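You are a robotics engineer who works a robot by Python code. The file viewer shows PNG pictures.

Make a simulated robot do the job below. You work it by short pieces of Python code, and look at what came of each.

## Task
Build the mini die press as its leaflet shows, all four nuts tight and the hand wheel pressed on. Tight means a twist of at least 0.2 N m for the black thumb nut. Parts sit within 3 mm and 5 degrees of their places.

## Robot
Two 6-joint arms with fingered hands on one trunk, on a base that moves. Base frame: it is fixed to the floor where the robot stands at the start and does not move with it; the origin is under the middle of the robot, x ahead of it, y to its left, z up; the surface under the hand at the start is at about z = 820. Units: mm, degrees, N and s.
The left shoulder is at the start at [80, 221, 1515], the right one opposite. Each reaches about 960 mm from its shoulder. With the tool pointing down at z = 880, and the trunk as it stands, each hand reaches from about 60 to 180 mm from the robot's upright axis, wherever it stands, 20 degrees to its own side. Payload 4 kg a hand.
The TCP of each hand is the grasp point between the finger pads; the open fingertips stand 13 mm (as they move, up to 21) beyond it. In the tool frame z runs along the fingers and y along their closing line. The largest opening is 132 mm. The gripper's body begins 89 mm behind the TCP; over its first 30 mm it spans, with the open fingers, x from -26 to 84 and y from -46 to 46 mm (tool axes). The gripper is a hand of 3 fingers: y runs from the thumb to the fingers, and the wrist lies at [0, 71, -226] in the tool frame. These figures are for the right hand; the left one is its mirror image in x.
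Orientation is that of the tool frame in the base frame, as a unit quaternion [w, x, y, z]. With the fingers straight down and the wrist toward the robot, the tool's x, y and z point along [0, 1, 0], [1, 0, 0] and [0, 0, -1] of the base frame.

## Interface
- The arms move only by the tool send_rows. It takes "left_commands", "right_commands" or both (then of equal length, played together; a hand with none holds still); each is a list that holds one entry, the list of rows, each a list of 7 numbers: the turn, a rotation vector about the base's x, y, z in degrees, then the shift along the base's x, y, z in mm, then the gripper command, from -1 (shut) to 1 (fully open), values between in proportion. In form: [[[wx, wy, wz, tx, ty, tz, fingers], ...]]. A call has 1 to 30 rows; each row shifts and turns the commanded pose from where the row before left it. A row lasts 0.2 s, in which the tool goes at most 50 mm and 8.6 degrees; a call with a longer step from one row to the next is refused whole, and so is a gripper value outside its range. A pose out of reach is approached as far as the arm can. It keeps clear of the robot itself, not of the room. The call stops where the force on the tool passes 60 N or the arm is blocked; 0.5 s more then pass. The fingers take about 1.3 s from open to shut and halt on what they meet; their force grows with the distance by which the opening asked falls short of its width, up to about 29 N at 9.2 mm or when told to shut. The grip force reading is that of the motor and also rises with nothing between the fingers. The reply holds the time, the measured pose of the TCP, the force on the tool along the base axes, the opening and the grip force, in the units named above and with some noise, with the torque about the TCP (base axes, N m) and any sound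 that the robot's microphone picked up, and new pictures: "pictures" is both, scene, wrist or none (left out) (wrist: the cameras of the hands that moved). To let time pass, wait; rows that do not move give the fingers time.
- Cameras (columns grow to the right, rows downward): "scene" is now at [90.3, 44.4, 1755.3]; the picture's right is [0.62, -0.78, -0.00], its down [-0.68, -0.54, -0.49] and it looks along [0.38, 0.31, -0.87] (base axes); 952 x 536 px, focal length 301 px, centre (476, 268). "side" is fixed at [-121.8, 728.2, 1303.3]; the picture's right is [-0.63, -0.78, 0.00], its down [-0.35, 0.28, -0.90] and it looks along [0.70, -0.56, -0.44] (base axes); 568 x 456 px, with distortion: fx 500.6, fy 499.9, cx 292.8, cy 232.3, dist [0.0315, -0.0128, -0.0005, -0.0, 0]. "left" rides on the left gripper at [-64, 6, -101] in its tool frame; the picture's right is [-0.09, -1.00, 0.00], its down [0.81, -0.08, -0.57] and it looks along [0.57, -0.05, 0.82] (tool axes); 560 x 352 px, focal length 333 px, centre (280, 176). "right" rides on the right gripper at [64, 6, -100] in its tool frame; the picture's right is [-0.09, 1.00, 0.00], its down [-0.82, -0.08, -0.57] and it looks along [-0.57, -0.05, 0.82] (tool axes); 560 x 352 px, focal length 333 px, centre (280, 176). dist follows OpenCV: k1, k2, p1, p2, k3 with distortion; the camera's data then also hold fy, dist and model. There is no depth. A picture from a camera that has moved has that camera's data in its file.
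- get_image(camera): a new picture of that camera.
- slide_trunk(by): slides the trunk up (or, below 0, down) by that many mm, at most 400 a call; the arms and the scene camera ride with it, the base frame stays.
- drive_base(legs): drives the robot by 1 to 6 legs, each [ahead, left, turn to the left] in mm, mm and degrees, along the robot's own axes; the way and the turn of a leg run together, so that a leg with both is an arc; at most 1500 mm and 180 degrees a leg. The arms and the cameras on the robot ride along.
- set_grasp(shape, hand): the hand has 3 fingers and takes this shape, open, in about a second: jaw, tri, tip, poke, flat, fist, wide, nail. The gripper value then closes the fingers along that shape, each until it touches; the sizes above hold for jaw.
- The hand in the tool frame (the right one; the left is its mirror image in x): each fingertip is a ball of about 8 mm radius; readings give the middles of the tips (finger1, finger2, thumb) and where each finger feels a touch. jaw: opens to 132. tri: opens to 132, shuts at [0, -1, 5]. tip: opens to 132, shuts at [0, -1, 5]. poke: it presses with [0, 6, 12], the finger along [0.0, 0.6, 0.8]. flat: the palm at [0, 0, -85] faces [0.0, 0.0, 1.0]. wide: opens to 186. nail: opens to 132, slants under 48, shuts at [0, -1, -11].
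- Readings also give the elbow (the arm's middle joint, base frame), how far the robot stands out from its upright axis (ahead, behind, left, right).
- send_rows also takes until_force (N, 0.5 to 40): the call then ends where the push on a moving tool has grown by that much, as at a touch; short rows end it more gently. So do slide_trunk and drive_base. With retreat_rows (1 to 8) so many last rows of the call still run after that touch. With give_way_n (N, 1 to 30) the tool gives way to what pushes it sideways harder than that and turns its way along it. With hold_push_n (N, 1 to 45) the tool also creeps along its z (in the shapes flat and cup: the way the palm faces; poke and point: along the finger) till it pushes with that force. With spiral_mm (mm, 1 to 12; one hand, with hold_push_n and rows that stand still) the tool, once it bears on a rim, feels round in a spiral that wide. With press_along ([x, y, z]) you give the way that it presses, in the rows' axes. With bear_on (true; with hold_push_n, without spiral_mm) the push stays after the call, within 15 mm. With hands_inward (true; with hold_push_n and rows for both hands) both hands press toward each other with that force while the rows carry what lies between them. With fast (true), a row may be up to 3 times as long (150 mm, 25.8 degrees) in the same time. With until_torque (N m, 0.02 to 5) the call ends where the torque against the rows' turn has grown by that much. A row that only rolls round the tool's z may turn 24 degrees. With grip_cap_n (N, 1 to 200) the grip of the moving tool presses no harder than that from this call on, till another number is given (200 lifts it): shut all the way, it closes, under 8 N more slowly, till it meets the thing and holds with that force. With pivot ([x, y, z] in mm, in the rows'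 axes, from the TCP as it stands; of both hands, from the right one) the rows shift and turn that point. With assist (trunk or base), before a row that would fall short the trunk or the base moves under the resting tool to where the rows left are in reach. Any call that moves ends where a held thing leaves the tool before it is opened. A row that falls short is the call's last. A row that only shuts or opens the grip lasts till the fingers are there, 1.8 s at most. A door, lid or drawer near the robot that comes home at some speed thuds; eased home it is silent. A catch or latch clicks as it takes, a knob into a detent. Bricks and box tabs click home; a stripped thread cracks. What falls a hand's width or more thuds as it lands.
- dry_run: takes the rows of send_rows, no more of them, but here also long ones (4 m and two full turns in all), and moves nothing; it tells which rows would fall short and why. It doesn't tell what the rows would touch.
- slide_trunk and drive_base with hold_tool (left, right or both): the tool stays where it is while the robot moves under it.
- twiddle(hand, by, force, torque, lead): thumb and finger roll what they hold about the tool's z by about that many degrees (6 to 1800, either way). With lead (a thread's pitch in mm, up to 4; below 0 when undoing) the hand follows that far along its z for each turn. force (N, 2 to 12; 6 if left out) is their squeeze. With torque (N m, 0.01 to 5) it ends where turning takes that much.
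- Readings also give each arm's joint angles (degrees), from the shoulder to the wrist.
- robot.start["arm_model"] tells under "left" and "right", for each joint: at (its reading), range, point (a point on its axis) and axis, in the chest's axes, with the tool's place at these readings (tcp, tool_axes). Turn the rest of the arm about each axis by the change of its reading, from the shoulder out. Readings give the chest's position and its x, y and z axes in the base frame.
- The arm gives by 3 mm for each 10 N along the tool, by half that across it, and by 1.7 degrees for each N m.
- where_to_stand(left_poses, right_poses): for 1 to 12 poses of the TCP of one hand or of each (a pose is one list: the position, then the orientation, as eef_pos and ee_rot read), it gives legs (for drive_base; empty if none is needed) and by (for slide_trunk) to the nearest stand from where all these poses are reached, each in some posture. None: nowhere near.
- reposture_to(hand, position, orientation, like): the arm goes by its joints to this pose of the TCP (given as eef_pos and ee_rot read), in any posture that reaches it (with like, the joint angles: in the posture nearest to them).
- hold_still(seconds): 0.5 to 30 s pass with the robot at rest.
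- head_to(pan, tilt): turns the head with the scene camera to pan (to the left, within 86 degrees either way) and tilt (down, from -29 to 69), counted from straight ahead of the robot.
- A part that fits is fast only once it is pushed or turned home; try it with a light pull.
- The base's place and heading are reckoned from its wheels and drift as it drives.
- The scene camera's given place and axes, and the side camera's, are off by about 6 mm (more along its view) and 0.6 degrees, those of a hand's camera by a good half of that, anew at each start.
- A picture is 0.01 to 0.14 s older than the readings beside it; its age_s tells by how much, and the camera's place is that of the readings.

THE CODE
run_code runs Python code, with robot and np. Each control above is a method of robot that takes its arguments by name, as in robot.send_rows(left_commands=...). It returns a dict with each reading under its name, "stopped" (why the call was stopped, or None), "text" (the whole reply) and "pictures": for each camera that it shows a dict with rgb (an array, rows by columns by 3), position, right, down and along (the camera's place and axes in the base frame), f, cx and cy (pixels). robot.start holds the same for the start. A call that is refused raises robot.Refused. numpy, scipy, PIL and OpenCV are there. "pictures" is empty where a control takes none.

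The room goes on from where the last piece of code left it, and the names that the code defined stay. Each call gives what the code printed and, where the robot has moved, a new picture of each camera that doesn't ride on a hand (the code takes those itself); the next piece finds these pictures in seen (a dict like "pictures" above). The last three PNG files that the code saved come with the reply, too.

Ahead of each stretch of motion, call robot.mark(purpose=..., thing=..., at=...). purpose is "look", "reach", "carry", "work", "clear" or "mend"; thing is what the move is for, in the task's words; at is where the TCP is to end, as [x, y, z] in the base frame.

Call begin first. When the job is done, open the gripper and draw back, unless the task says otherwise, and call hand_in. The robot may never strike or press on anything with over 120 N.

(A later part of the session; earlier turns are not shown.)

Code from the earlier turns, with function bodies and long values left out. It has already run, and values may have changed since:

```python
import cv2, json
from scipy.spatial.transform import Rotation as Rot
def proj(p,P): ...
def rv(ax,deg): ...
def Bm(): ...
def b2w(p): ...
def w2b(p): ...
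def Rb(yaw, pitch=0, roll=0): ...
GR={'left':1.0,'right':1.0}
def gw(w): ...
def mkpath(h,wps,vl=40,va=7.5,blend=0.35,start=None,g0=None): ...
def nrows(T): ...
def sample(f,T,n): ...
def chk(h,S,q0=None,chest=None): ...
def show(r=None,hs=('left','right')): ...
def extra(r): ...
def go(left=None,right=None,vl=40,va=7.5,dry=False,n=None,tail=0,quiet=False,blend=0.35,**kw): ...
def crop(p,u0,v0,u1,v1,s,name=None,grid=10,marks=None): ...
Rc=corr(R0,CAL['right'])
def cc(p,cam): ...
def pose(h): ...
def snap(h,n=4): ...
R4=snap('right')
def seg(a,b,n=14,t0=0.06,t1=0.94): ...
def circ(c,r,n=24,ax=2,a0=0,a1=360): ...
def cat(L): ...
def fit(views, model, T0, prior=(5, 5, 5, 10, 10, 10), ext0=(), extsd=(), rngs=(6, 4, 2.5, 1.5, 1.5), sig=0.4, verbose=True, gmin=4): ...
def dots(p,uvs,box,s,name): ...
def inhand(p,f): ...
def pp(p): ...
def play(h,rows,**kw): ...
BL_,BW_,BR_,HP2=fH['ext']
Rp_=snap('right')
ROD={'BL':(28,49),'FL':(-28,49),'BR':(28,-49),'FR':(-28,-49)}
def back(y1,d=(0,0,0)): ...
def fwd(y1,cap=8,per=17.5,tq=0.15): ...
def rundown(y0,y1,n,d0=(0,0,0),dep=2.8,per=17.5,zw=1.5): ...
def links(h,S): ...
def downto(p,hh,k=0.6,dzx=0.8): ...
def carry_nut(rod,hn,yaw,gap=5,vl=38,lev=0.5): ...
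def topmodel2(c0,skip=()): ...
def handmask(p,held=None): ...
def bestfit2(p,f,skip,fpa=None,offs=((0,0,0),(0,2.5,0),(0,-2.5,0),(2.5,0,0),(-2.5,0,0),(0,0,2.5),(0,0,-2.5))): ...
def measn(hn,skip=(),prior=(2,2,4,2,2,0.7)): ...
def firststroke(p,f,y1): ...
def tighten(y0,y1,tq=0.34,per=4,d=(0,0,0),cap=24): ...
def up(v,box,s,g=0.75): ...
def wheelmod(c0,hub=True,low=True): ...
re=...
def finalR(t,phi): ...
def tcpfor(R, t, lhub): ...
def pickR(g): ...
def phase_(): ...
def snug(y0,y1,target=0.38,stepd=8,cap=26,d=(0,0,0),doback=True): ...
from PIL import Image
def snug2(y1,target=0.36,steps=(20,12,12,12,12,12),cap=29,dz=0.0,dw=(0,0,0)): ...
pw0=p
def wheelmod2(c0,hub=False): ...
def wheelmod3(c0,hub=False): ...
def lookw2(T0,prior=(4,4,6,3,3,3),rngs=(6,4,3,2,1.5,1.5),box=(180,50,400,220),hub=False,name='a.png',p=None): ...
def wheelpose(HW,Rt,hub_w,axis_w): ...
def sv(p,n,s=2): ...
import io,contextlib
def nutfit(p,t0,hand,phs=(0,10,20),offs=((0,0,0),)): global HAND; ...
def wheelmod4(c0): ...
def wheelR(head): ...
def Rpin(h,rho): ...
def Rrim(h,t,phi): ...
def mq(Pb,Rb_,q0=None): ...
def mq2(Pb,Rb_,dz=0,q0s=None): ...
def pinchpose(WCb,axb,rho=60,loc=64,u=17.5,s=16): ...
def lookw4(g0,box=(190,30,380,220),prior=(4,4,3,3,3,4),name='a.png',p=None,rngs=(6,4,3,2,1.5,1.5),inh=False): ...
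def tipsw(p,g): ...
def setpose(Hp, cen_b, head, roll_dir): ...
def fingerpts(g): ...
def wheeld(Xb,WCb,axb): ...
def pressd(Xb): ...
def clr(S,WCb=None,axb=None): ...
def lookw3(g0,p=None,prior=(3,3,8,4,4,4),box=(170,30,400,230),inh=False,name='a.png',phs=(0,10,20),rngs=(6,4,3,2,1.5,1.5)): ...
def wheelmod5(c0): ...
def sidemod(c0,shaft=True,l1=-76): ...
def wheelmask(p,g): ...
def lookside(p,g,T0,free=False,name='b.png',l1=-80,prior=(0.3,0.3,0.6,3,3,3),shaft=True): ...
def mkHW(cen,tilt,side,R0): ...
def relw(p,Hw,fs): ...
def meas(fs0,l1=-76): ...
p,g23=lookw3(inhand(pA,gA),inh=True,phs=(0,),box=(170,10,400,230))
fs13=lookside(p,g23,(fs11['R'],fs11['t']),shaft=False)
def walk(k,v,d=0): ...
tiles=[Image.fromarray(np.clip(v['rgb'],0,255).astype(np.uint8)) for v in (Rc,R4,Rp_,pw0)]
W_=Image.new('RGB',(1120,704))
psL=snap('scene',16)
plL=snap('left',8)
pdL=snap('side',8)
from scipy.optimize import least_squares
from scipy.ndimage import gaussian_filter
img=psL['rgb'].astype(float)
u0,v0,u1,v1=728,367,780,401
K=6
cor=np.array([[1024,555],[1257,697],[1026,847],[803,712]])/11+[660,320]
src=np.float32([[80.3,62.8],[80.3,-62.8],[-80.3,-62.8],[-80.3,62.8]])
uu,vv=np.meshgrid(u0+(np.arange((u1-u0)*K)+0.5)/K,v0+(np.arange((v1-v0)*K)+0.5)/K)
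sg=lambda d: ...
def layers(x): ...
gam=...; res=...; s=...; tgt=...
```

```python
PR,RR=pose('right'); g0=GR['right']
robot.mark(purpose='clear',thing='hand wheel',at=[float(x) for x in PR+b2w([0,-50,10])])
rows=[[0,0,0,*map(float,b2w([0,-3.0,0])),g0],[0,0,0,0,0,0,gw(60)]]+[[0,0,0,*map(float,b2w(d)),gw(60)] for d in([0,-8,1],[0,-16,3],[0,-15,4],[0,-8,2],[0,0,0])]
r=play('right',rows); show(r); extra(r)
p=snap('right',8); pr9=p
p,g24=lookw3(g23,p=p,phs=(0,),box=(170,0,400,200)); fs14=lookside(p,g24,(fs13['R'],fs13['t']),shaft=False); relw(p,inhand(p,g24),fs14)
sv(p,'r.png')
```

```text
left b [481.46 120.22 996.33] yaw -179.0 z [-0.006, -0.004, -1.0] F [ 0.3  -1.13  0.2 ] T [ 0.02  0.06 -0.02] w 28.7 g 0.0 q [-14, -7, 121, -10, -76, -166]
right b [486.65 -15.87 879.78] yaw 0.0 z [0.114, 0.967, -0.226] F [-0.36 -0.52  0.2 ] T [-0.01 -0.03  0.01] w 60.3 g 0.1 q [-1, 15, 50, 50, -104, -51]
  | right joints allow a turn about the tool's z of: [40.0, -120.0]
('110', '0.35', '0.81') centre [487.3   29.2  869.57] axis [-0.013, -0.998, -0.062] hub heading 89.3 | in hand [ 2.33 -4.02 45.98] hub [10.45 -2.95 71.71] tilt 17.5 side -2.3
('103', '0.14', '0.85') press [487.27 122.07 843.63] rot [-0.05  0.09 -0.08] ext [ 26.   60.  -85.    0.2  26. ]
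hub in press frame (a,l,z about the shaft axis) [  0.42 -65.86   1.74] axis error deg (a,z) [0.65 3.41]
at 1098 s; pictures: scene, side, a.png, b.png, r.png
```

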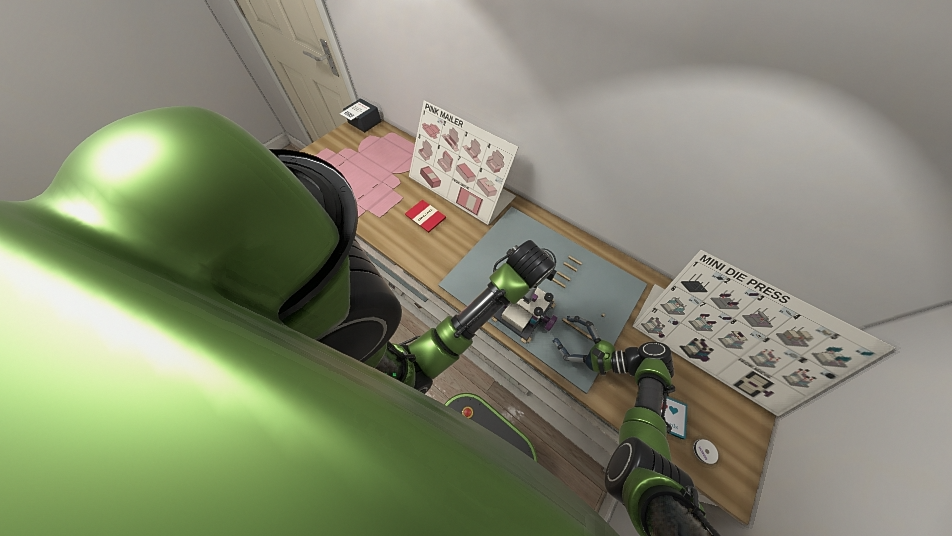

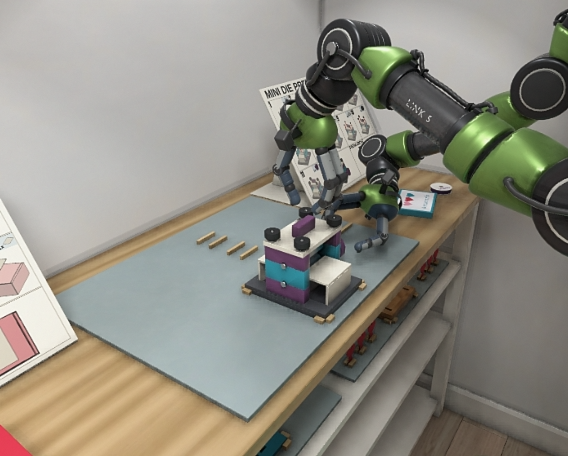

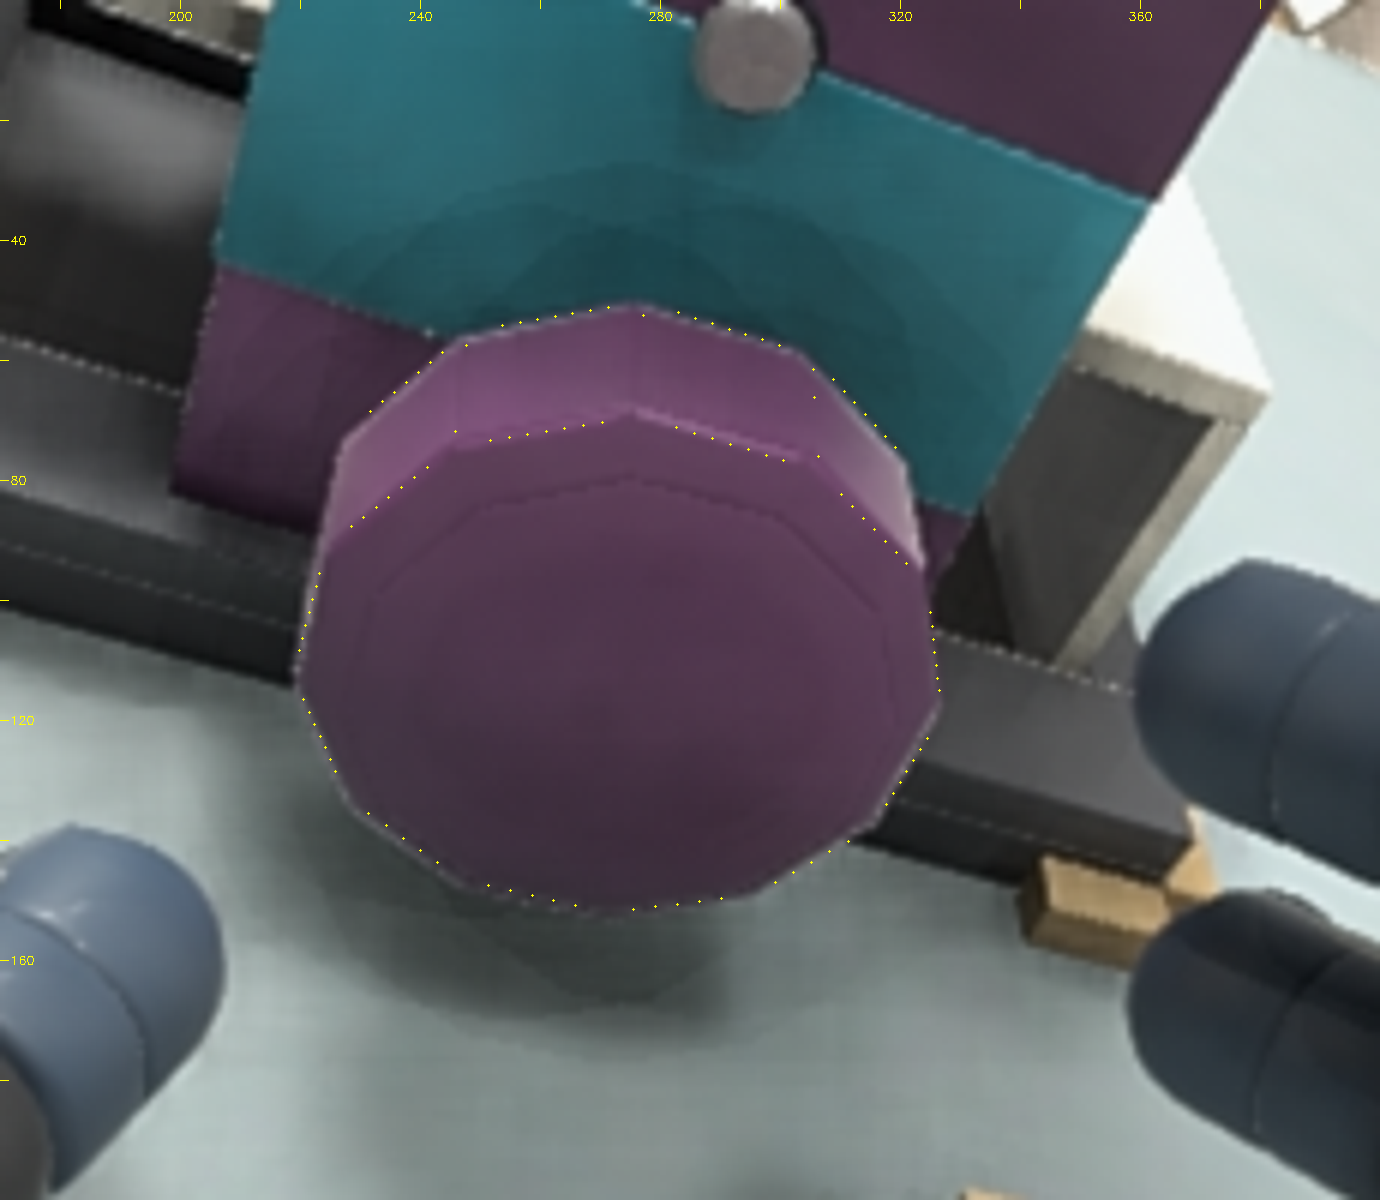

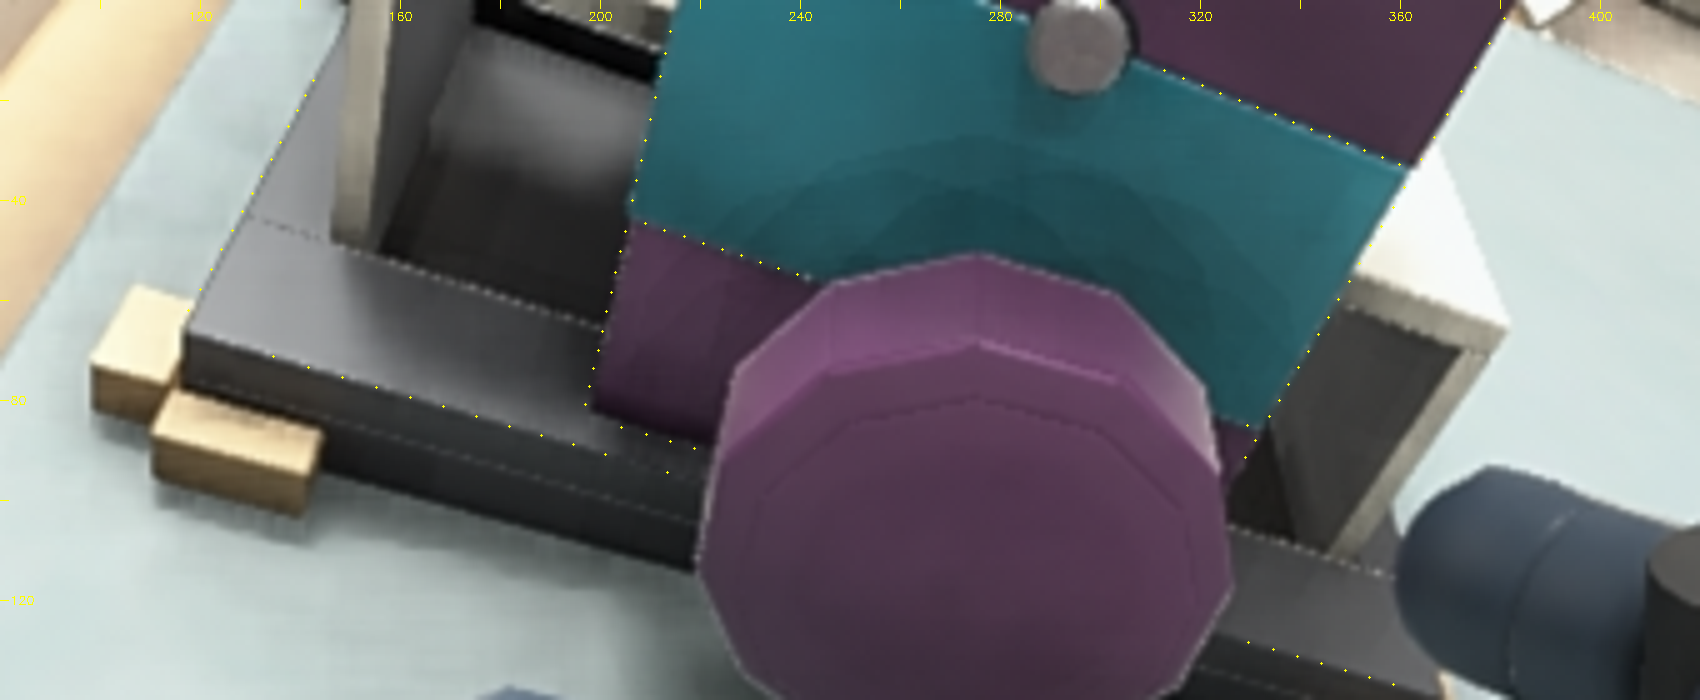

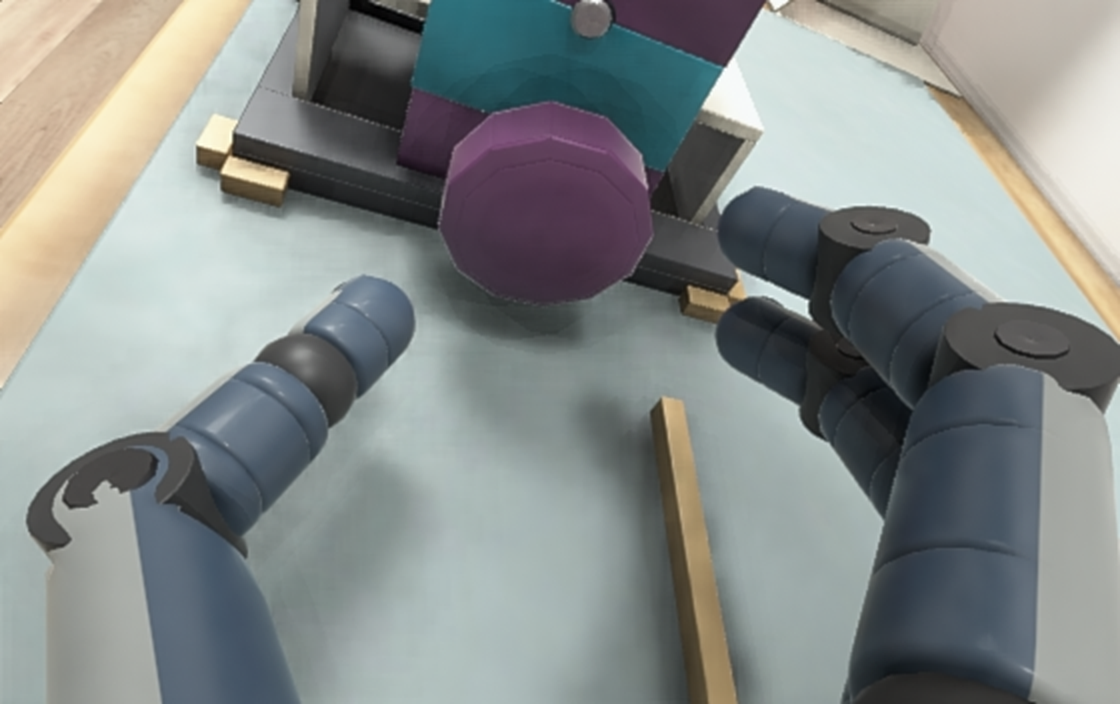

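```python
PR,RR=pose('right'); PL,RL=pose('left')
for tgt,h,t,phi in (([470,-60,985],75,25,25),([460,-50,990],65,28,20),([450,-45,995],60,30,15)):
    R=Rrim(h,t,phi); cam=np.array(tgt)+R@[64,6,-100]; d=np.array([487,30,868.5])-cam; dt=R.T@d
    u=280+333*(dt@[-0.09,1,0])/(dt@[-0.57,-0.05,0.82]); v=176+333*(dt@[-0.82,-0.08,-0.57])/(dt@[-0.57,-0.05,0.82])
    print(tgt,h,t,phi,mq(np.array(tgt,float),R),'pixel',round(u),round(v),'dist',round(np.linalg.norm(d)),'angle to axis',round(np.degrees(np.arccos(d[1]/np.linalg.norm(d)))))
wr=[(b2w([460,-55,990]),Bm()@Rrim(65,28,20),gw(70))]
wl=[(PL+b2w([-6,25,35]),Rb(188),gw(45)),(b2w([440,300,1060]),Rb(212),gw(70))]
go(left=wl,right=wr,vl=25,va=6,dry=True);
```

```text
[470, -60, 985] 75 25 25 (5, [3, -6, 100, 55, -110, -14]) pixel 214 141 dist 263 angle to axis 57
[460, -50, 990] 65 28 20 (13, [0, -11, 107, 56, -102, 0]) pixel 222 145 dist 263 angle to axis 63
[450, -45, 995] 60 30 15 (16, [-2, -14, 111, 58, -99, 10]) pixel 239 145 dist 269 angle to axis 65
left n 11 margins [6, 7, 8, 9, 9, 9, 9, 8, 8, 8, 7, 7] q [  13.   -8.  133.  -12.  -87. -165.]
right n 11 margins [12, 11, 10, 9, 9, 9, 10, 10, 11, 12, 12, 12] q [   0.  -11.  107.   56. -103.   -0.]
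every row is in reach
left fingertips at the last pose, as now bent (base frame): [[313.0, 402.0, 1055.0], [331.0, 386.0, 1055.0], [354.0, 429.0, 1056.0]]
right fingertips at the last pose, as now bent (base frame): [[493.0, 79.0, 1010.0], [499.0, 66.0, 991.0], [423.0, 82.0, 974.0]]
at 1098 s; pictures: scene, side
```

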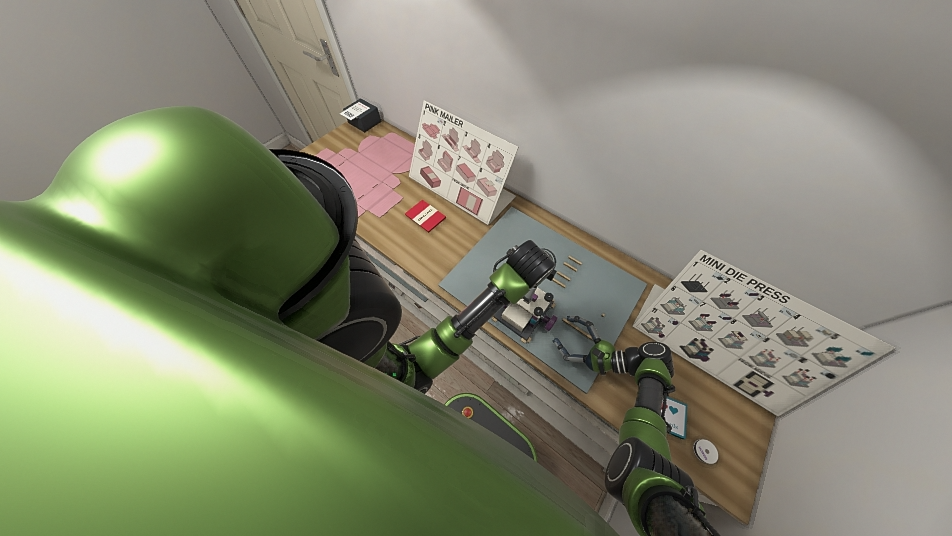

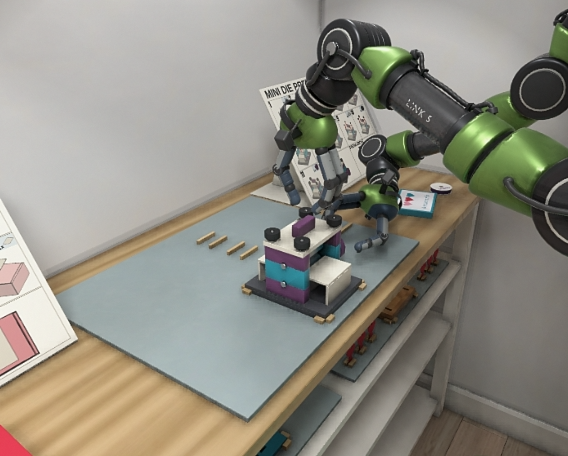

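```python
best=None
for tgt,h,t,phi in (([410,-45,955],45,24,5),([405,-40,950],42,25,0),([420,-55,960],52,25,8)):
    R=Rrim(h,t,phi); cam=np.array(tgt)+R@[64,6,-100]; d=np.array([487,30,868.5])-cam; dt=R.T@d
    u=280+333*(dt@[-0.09,1,0])/(dt@[-0.57,-0.05,0.82]); v=176+333*(dt@[-0.82,-0.08,-0.57])/(dt@[-0.57,-0.05,0.82])
    print(tgt,mq(np.array(tgt,float),R),'pixel',round(u),round(v),'dist',round(np.linalg.norm(d)))
wr=[(b2w([410,-50,955]),Bm()@Rrim(46,26,5),gw(76))]
f_,T=mkpath('right',wr,25,6); S=sample(f_,T,nrows(T)); ms=chk('right',S)[0]; cl_=clr(S,np.array([487.3,29.2,869]),np.array([0,-1.,0])); print(ms,cl_)
if min(ms)>5 and min(min(c) for c in cl_[1:])>12:
    robot.mark(purpose='clear',thing='finished mini die press',at=[float(x) for x in wr[0][0]])
    r=go(left=wl,right=wr,vl=25,va=6,tail=1)
    prF=snap('right',12); plF=snap('left',6); pdF=snap('side',6); psF=snap('scene',8)
    sv(prF,'r.png'); sv(plF,'l.png'); crop(psF,470,250,600,370,10,'s.png',grid=0)
```

```text
[410, -45, 955] (33, [-3, -25, 107, 69, -82, 7]) pixel 276 108 dist 254
[405, -40, 950] (37, [-4, -26, 106, 72, -78, 11]) pixel 287 99 dist 250
[420, -55, 960] (23, [1, -20, 106, 65, -92, 5]) pixel 268 109 dist 258
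[12, 11, 11, 11, 13, 14, 17, 20, 23, 26, 29, 31] [(23, 20, 41, 29), (25, 24, 44, 34), (30, 34, 52, 44), (38, 44, 60, 55), (46, 54, 69, 66), (55, 64, 72, 78), (65, 74, 73, 89), (74, 84, 75, 101), (84, 93, 79, 113), (94, 102, 83, 126), (102, 107, 87, 135), (105, 109, 88, 139)]
left b [ 440.63  300.08 1058.58] yaw -148.1 z [-0.002, 0.005, -1.0] F [-0.2   0.37  0.2 ] T [-0.01  0.02  0.01] w 70.2 g 0.0 q [13, -8, 133, -12, -87, -165]
right b [409.71 -51.46 951.73] yaw -44.1 z [0.654, 0.616, -0.439] F [-0.94  0.69  0.  ] T [-0.01 -0.01 -0.01] w 75.8 g 0.1 q [-1, -24, 108, 67, -85, 8]
  | left joints allow a turn about the tool's z of: [0.0, -60.0]
  | right joints allow a turn about the tool's z of: [110.0, -220.0]
at 1102 s; pictures: scene, side, r.png, l.png, s.png
```

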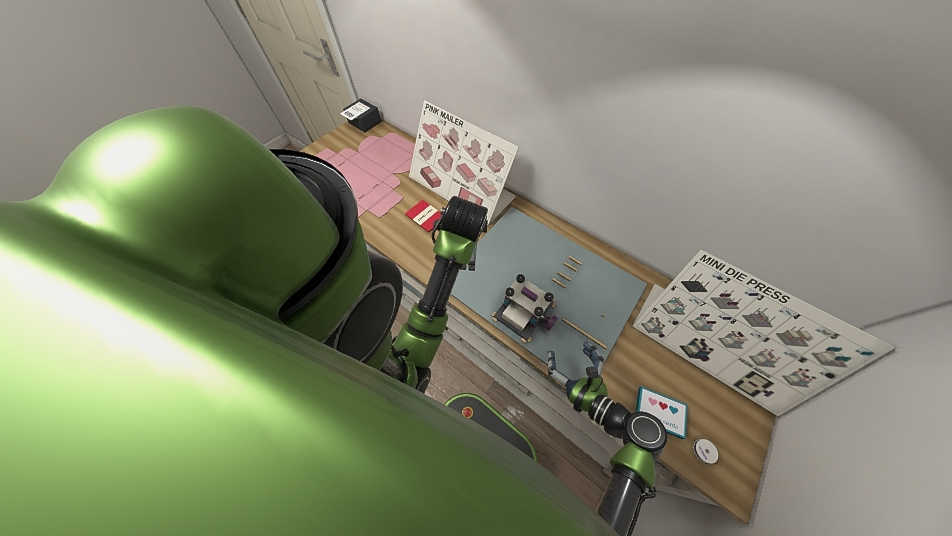

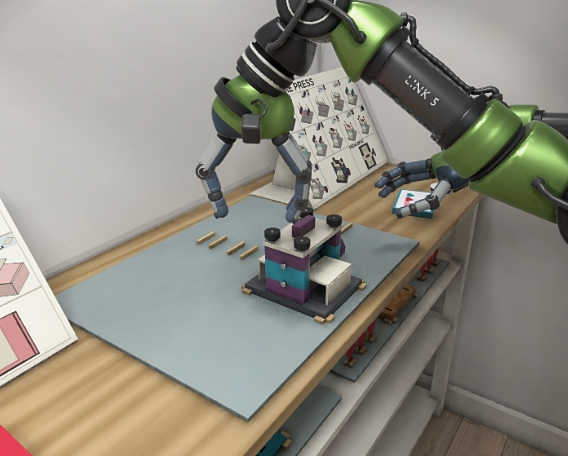

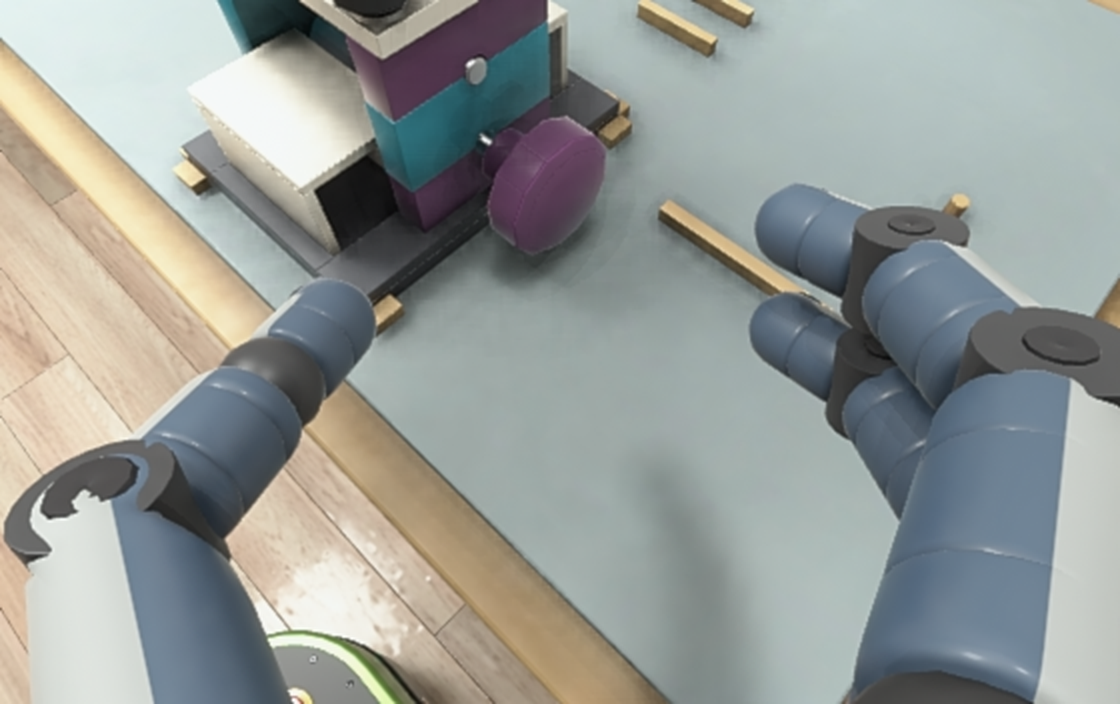

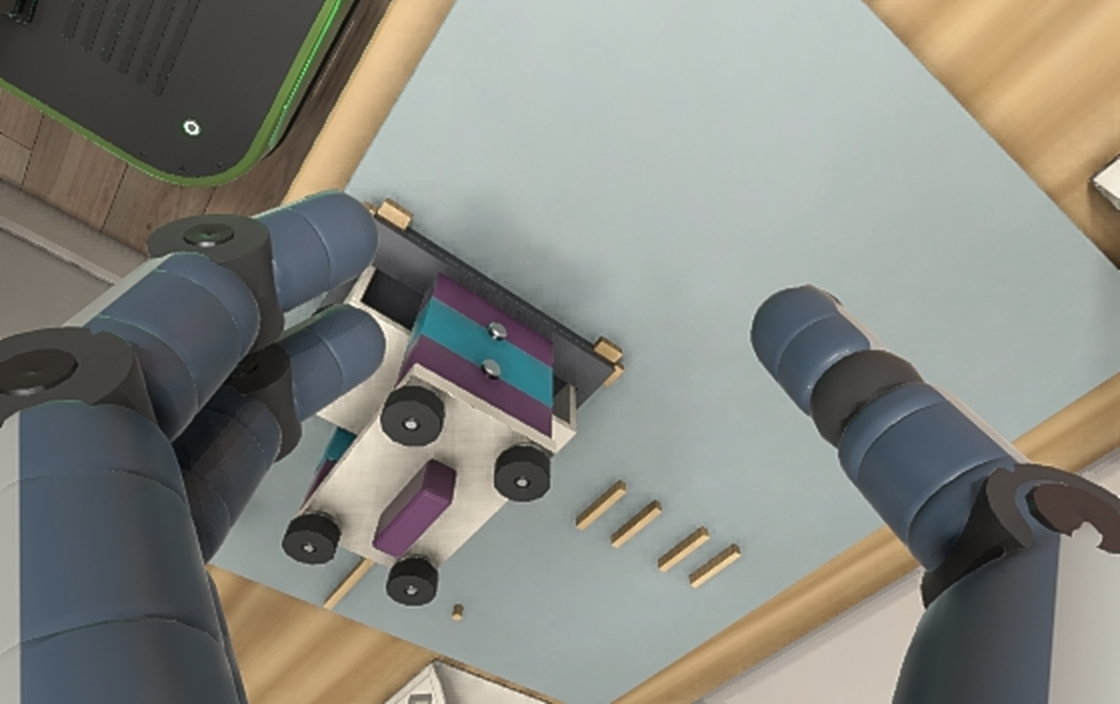

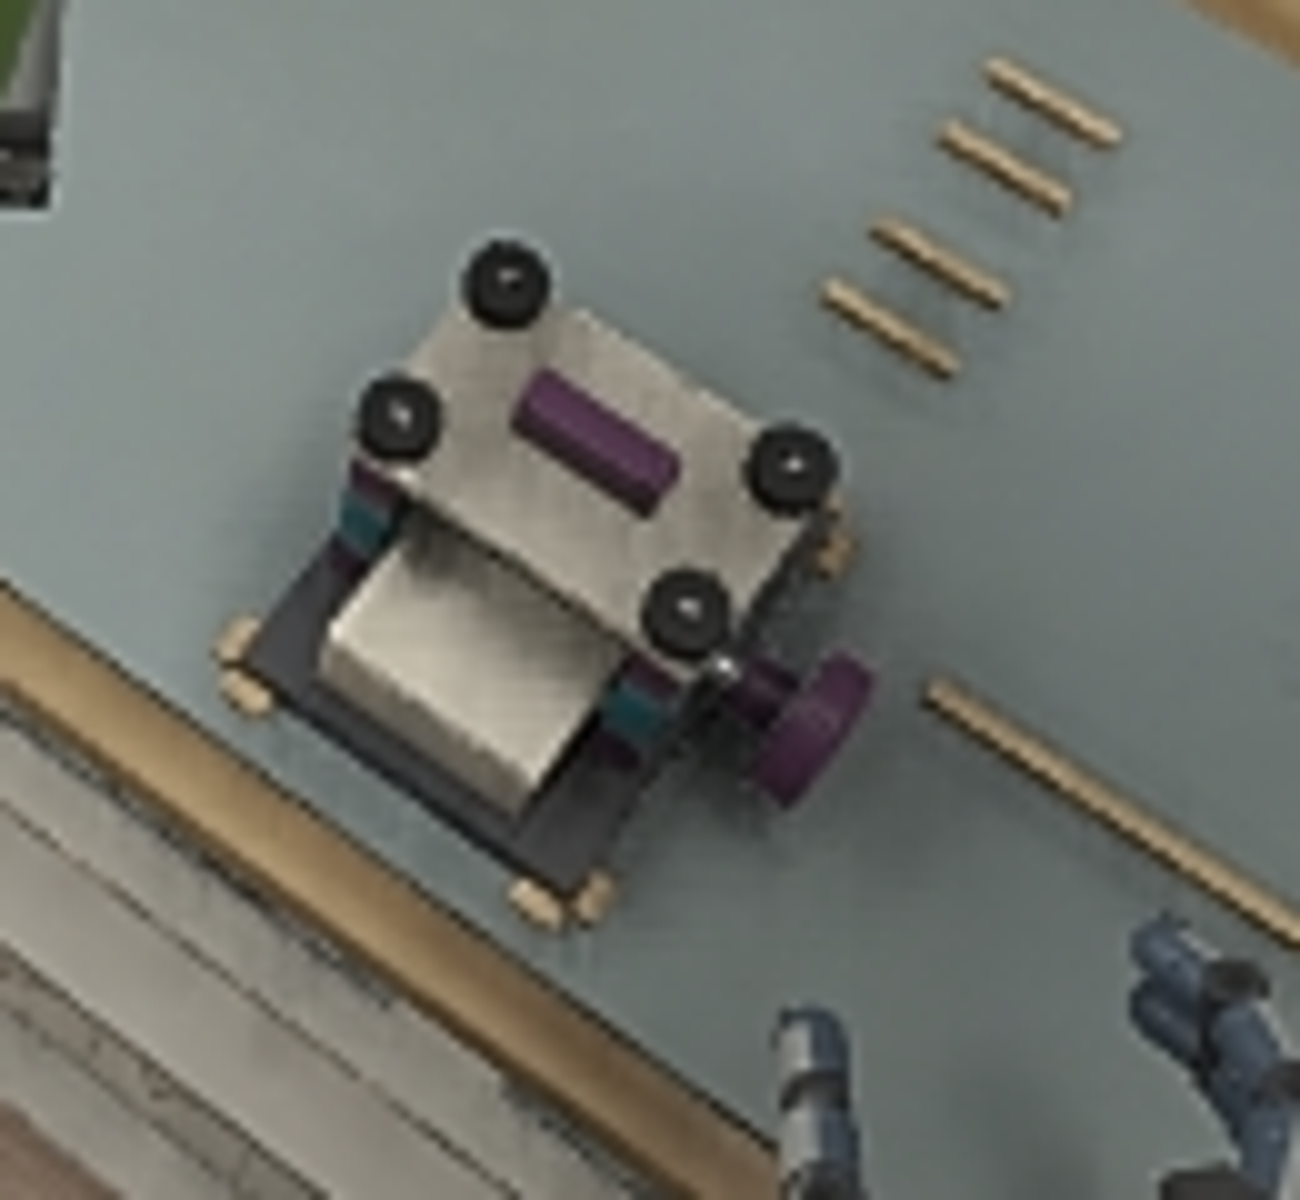

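```python
p=prF; c=cc(p,'right'); c['mask']=wheelmask(p,g24)
hubm=c['mask'].astype(np.uint8); pts=np.vstack([circ([0,0,z],12.5,24)[0] for z in(-9,20)])@g24['R'].T+g24['t']; cv2.fillConvexPoly(hubm,cv2.convexHull(proj(c,pts).round().astype(np.int32)),1); c['mask']=hubm>0
def frontmod(e,c_,j=0):
    y=-49-BW_; L=BL_; E=[]
    for h in (26,60): E+=[seg([-L,y,h],[-8,y,h],12),seg([8,y,h],[L,y,h],12),seg([-L,y,h],[-L,y+15.7,h],6)]
    E+=[seg([L,y,28],[L,y,80],16),seg([-L,y+15.7,44],[-L,y+15.7,80],10),seg([-80.27,-62.76,0],[80.27,-62.76,0],40),seg([-80.27,-62.76,0],[-80.27,62.76,0],30),seg([80.27,-62.76,0],[80.27,-42,0],6)]
    E+=[seg([-37.4,-60.2,86.3],[20,-60.2,86.3],14),seg([-37.4,-60.2,86.3],[-37.4,-20,86.3],10)]
    return cat(E)
best=None
for o in ((0,0,0),(2,0,0),(-2,0,0),(0,2,0),(0,-2,0),(0,0,2),(0,0,-2)):
    s=io.StringIO()
    with contextlib.redirect_stdout(s): f=fit(c,frontmod,(fs14['R'],fs14['t']+b2w(o)),prior=(0.3,0.3,0.6,3,3,3),rngs=(5,3,2,1.5,1.5))
    m=re.search(r'fit n (\d+) med ([\d.]+) inl ([\d.]+)',s.getvalue()); sc=int(m[1])*float(m[3])
    if best is None or sc>best[0]: best=(sc,f,m.groups())
fF=best[1]; print(best[2],w2b(fF['t']),fF['x'][:3])
c['mask']=handmask(p); uvs=[fF['uv'][0]]
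for droop in (0,2.5,5):
    Rw0=fF['R']@rv([1,0,0],droop)@np.array([[1,0,0],[0,0,-1],[0,1,0.]])
    k=np.cross(g24['R'][:,2],Rw0[:,2]); Rw0=Rot.from_rotvec(k).as_matrix()@g24['R']; t0=fF['t']+fF['R']@[0.2,-66.3,26.3]
    c0=Rw0.T@(c['position']-t0); P_,D_=wheelmod5(c0)((),c0); an=np.degrees(np.arctan2(c0[1],c0[0]))
    Eh=[circ([0,0,0],11,14,2,an-70,an+80)]+[seg(11*np.array([np.cos(t),np.sin(t),0])+[0,0,1],11*np.array([np.cos(t),np.sin(t),0])+[0,0,6],4) for t in np.radians([an-87,an+87])]
    P2,D2=cat([(P_,D_)]+Eh); s=io.StringIO()
    with contextlib.redirect_stdout(s): g=fit(c,lambda e,c_,j=0:(P2,D2),(Rw0,t0),prior=(4,4,5,0.7,0.7,2),rngs=(3,2,1.5,1.5))
    print('start',droop,s.getvalue()[:30],end=' '); relw(p,inhand(p,g),fF)
uvs.append(g['uv'][0])
dots(c,uvs,(160,0,330,140),9,'a.png')
# tables against their seats, nuts' angles
Tt=[np.array([[-71,-39,41],[-17,-39,41]]),np.array([[-71,-39,41],[-71,39,41],[-17,39,41]]),np.array([[-71,-39,41],[-71,-39,0]]),np.array([[71,-39,41],[71,-39,0]])]
crop(c,70,0,330,180,6,'b.png',marks=[proj(c,t@fF['R'].T+fF['t']) for t in Tt]);
uv2=[]
for nm in ROD:
    g,ph,q=nutfit(plF,pp([*ROD[nm],110])+b2w([5.5,1,0]),'left',offs=((0,0,0),(2,0,0),(-2,0,0),(0,2,0),(0,-2,0))); print(nm,w2b(g['t']),'phase %.1f'%ph,q); uv2.append(g['uv'][0])
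dots(cc(plF,'left'),uv2,(130,90,320,310),6,'c.png')
```

```text
('147', '0.26', '0.85') [483.96 120.34 843.68] [0.61 0.73 0.6 ]
start 0 fit n 139 med 0.4 inl 0.66 x [ hub in press frame (a,l,z about the shaft axis) [  1.44 -64.76  -1.39] axis error deg (a,z) [ 0.55 -1.18]
start 2.5 fit n 138 med 0.35 inl 0.68 x  hub in press frame (a,l,z about the shaft axis) [  1.22 -64.86  -0.95] axis error deg (a,z) [ 0.58 -0.7 ]
start 5 fit n 138 med 0.37 inl 0.67 x  hub in press frame (a,l,z about the shaft axis) [  1.11 -64.9   -0.85] axis error deg (a,z) [ 0.49 -0.66]
BL [516.62 169.14 950.91] phase 17.6 ('72', '0.13', '0.93')
FL [460.28 169.65 951.73] phase 24.3 ('72', '0.14', '0.96')
BR [516.44  72.17 951.78] phase 22.4 ('72', '0.17', '0.94')
FR [460.61  71.86 951.76] phase 6.5 ('72', '0.18', '0.94')
at 1102 s; pictures: a.png, b.png, c.png
```

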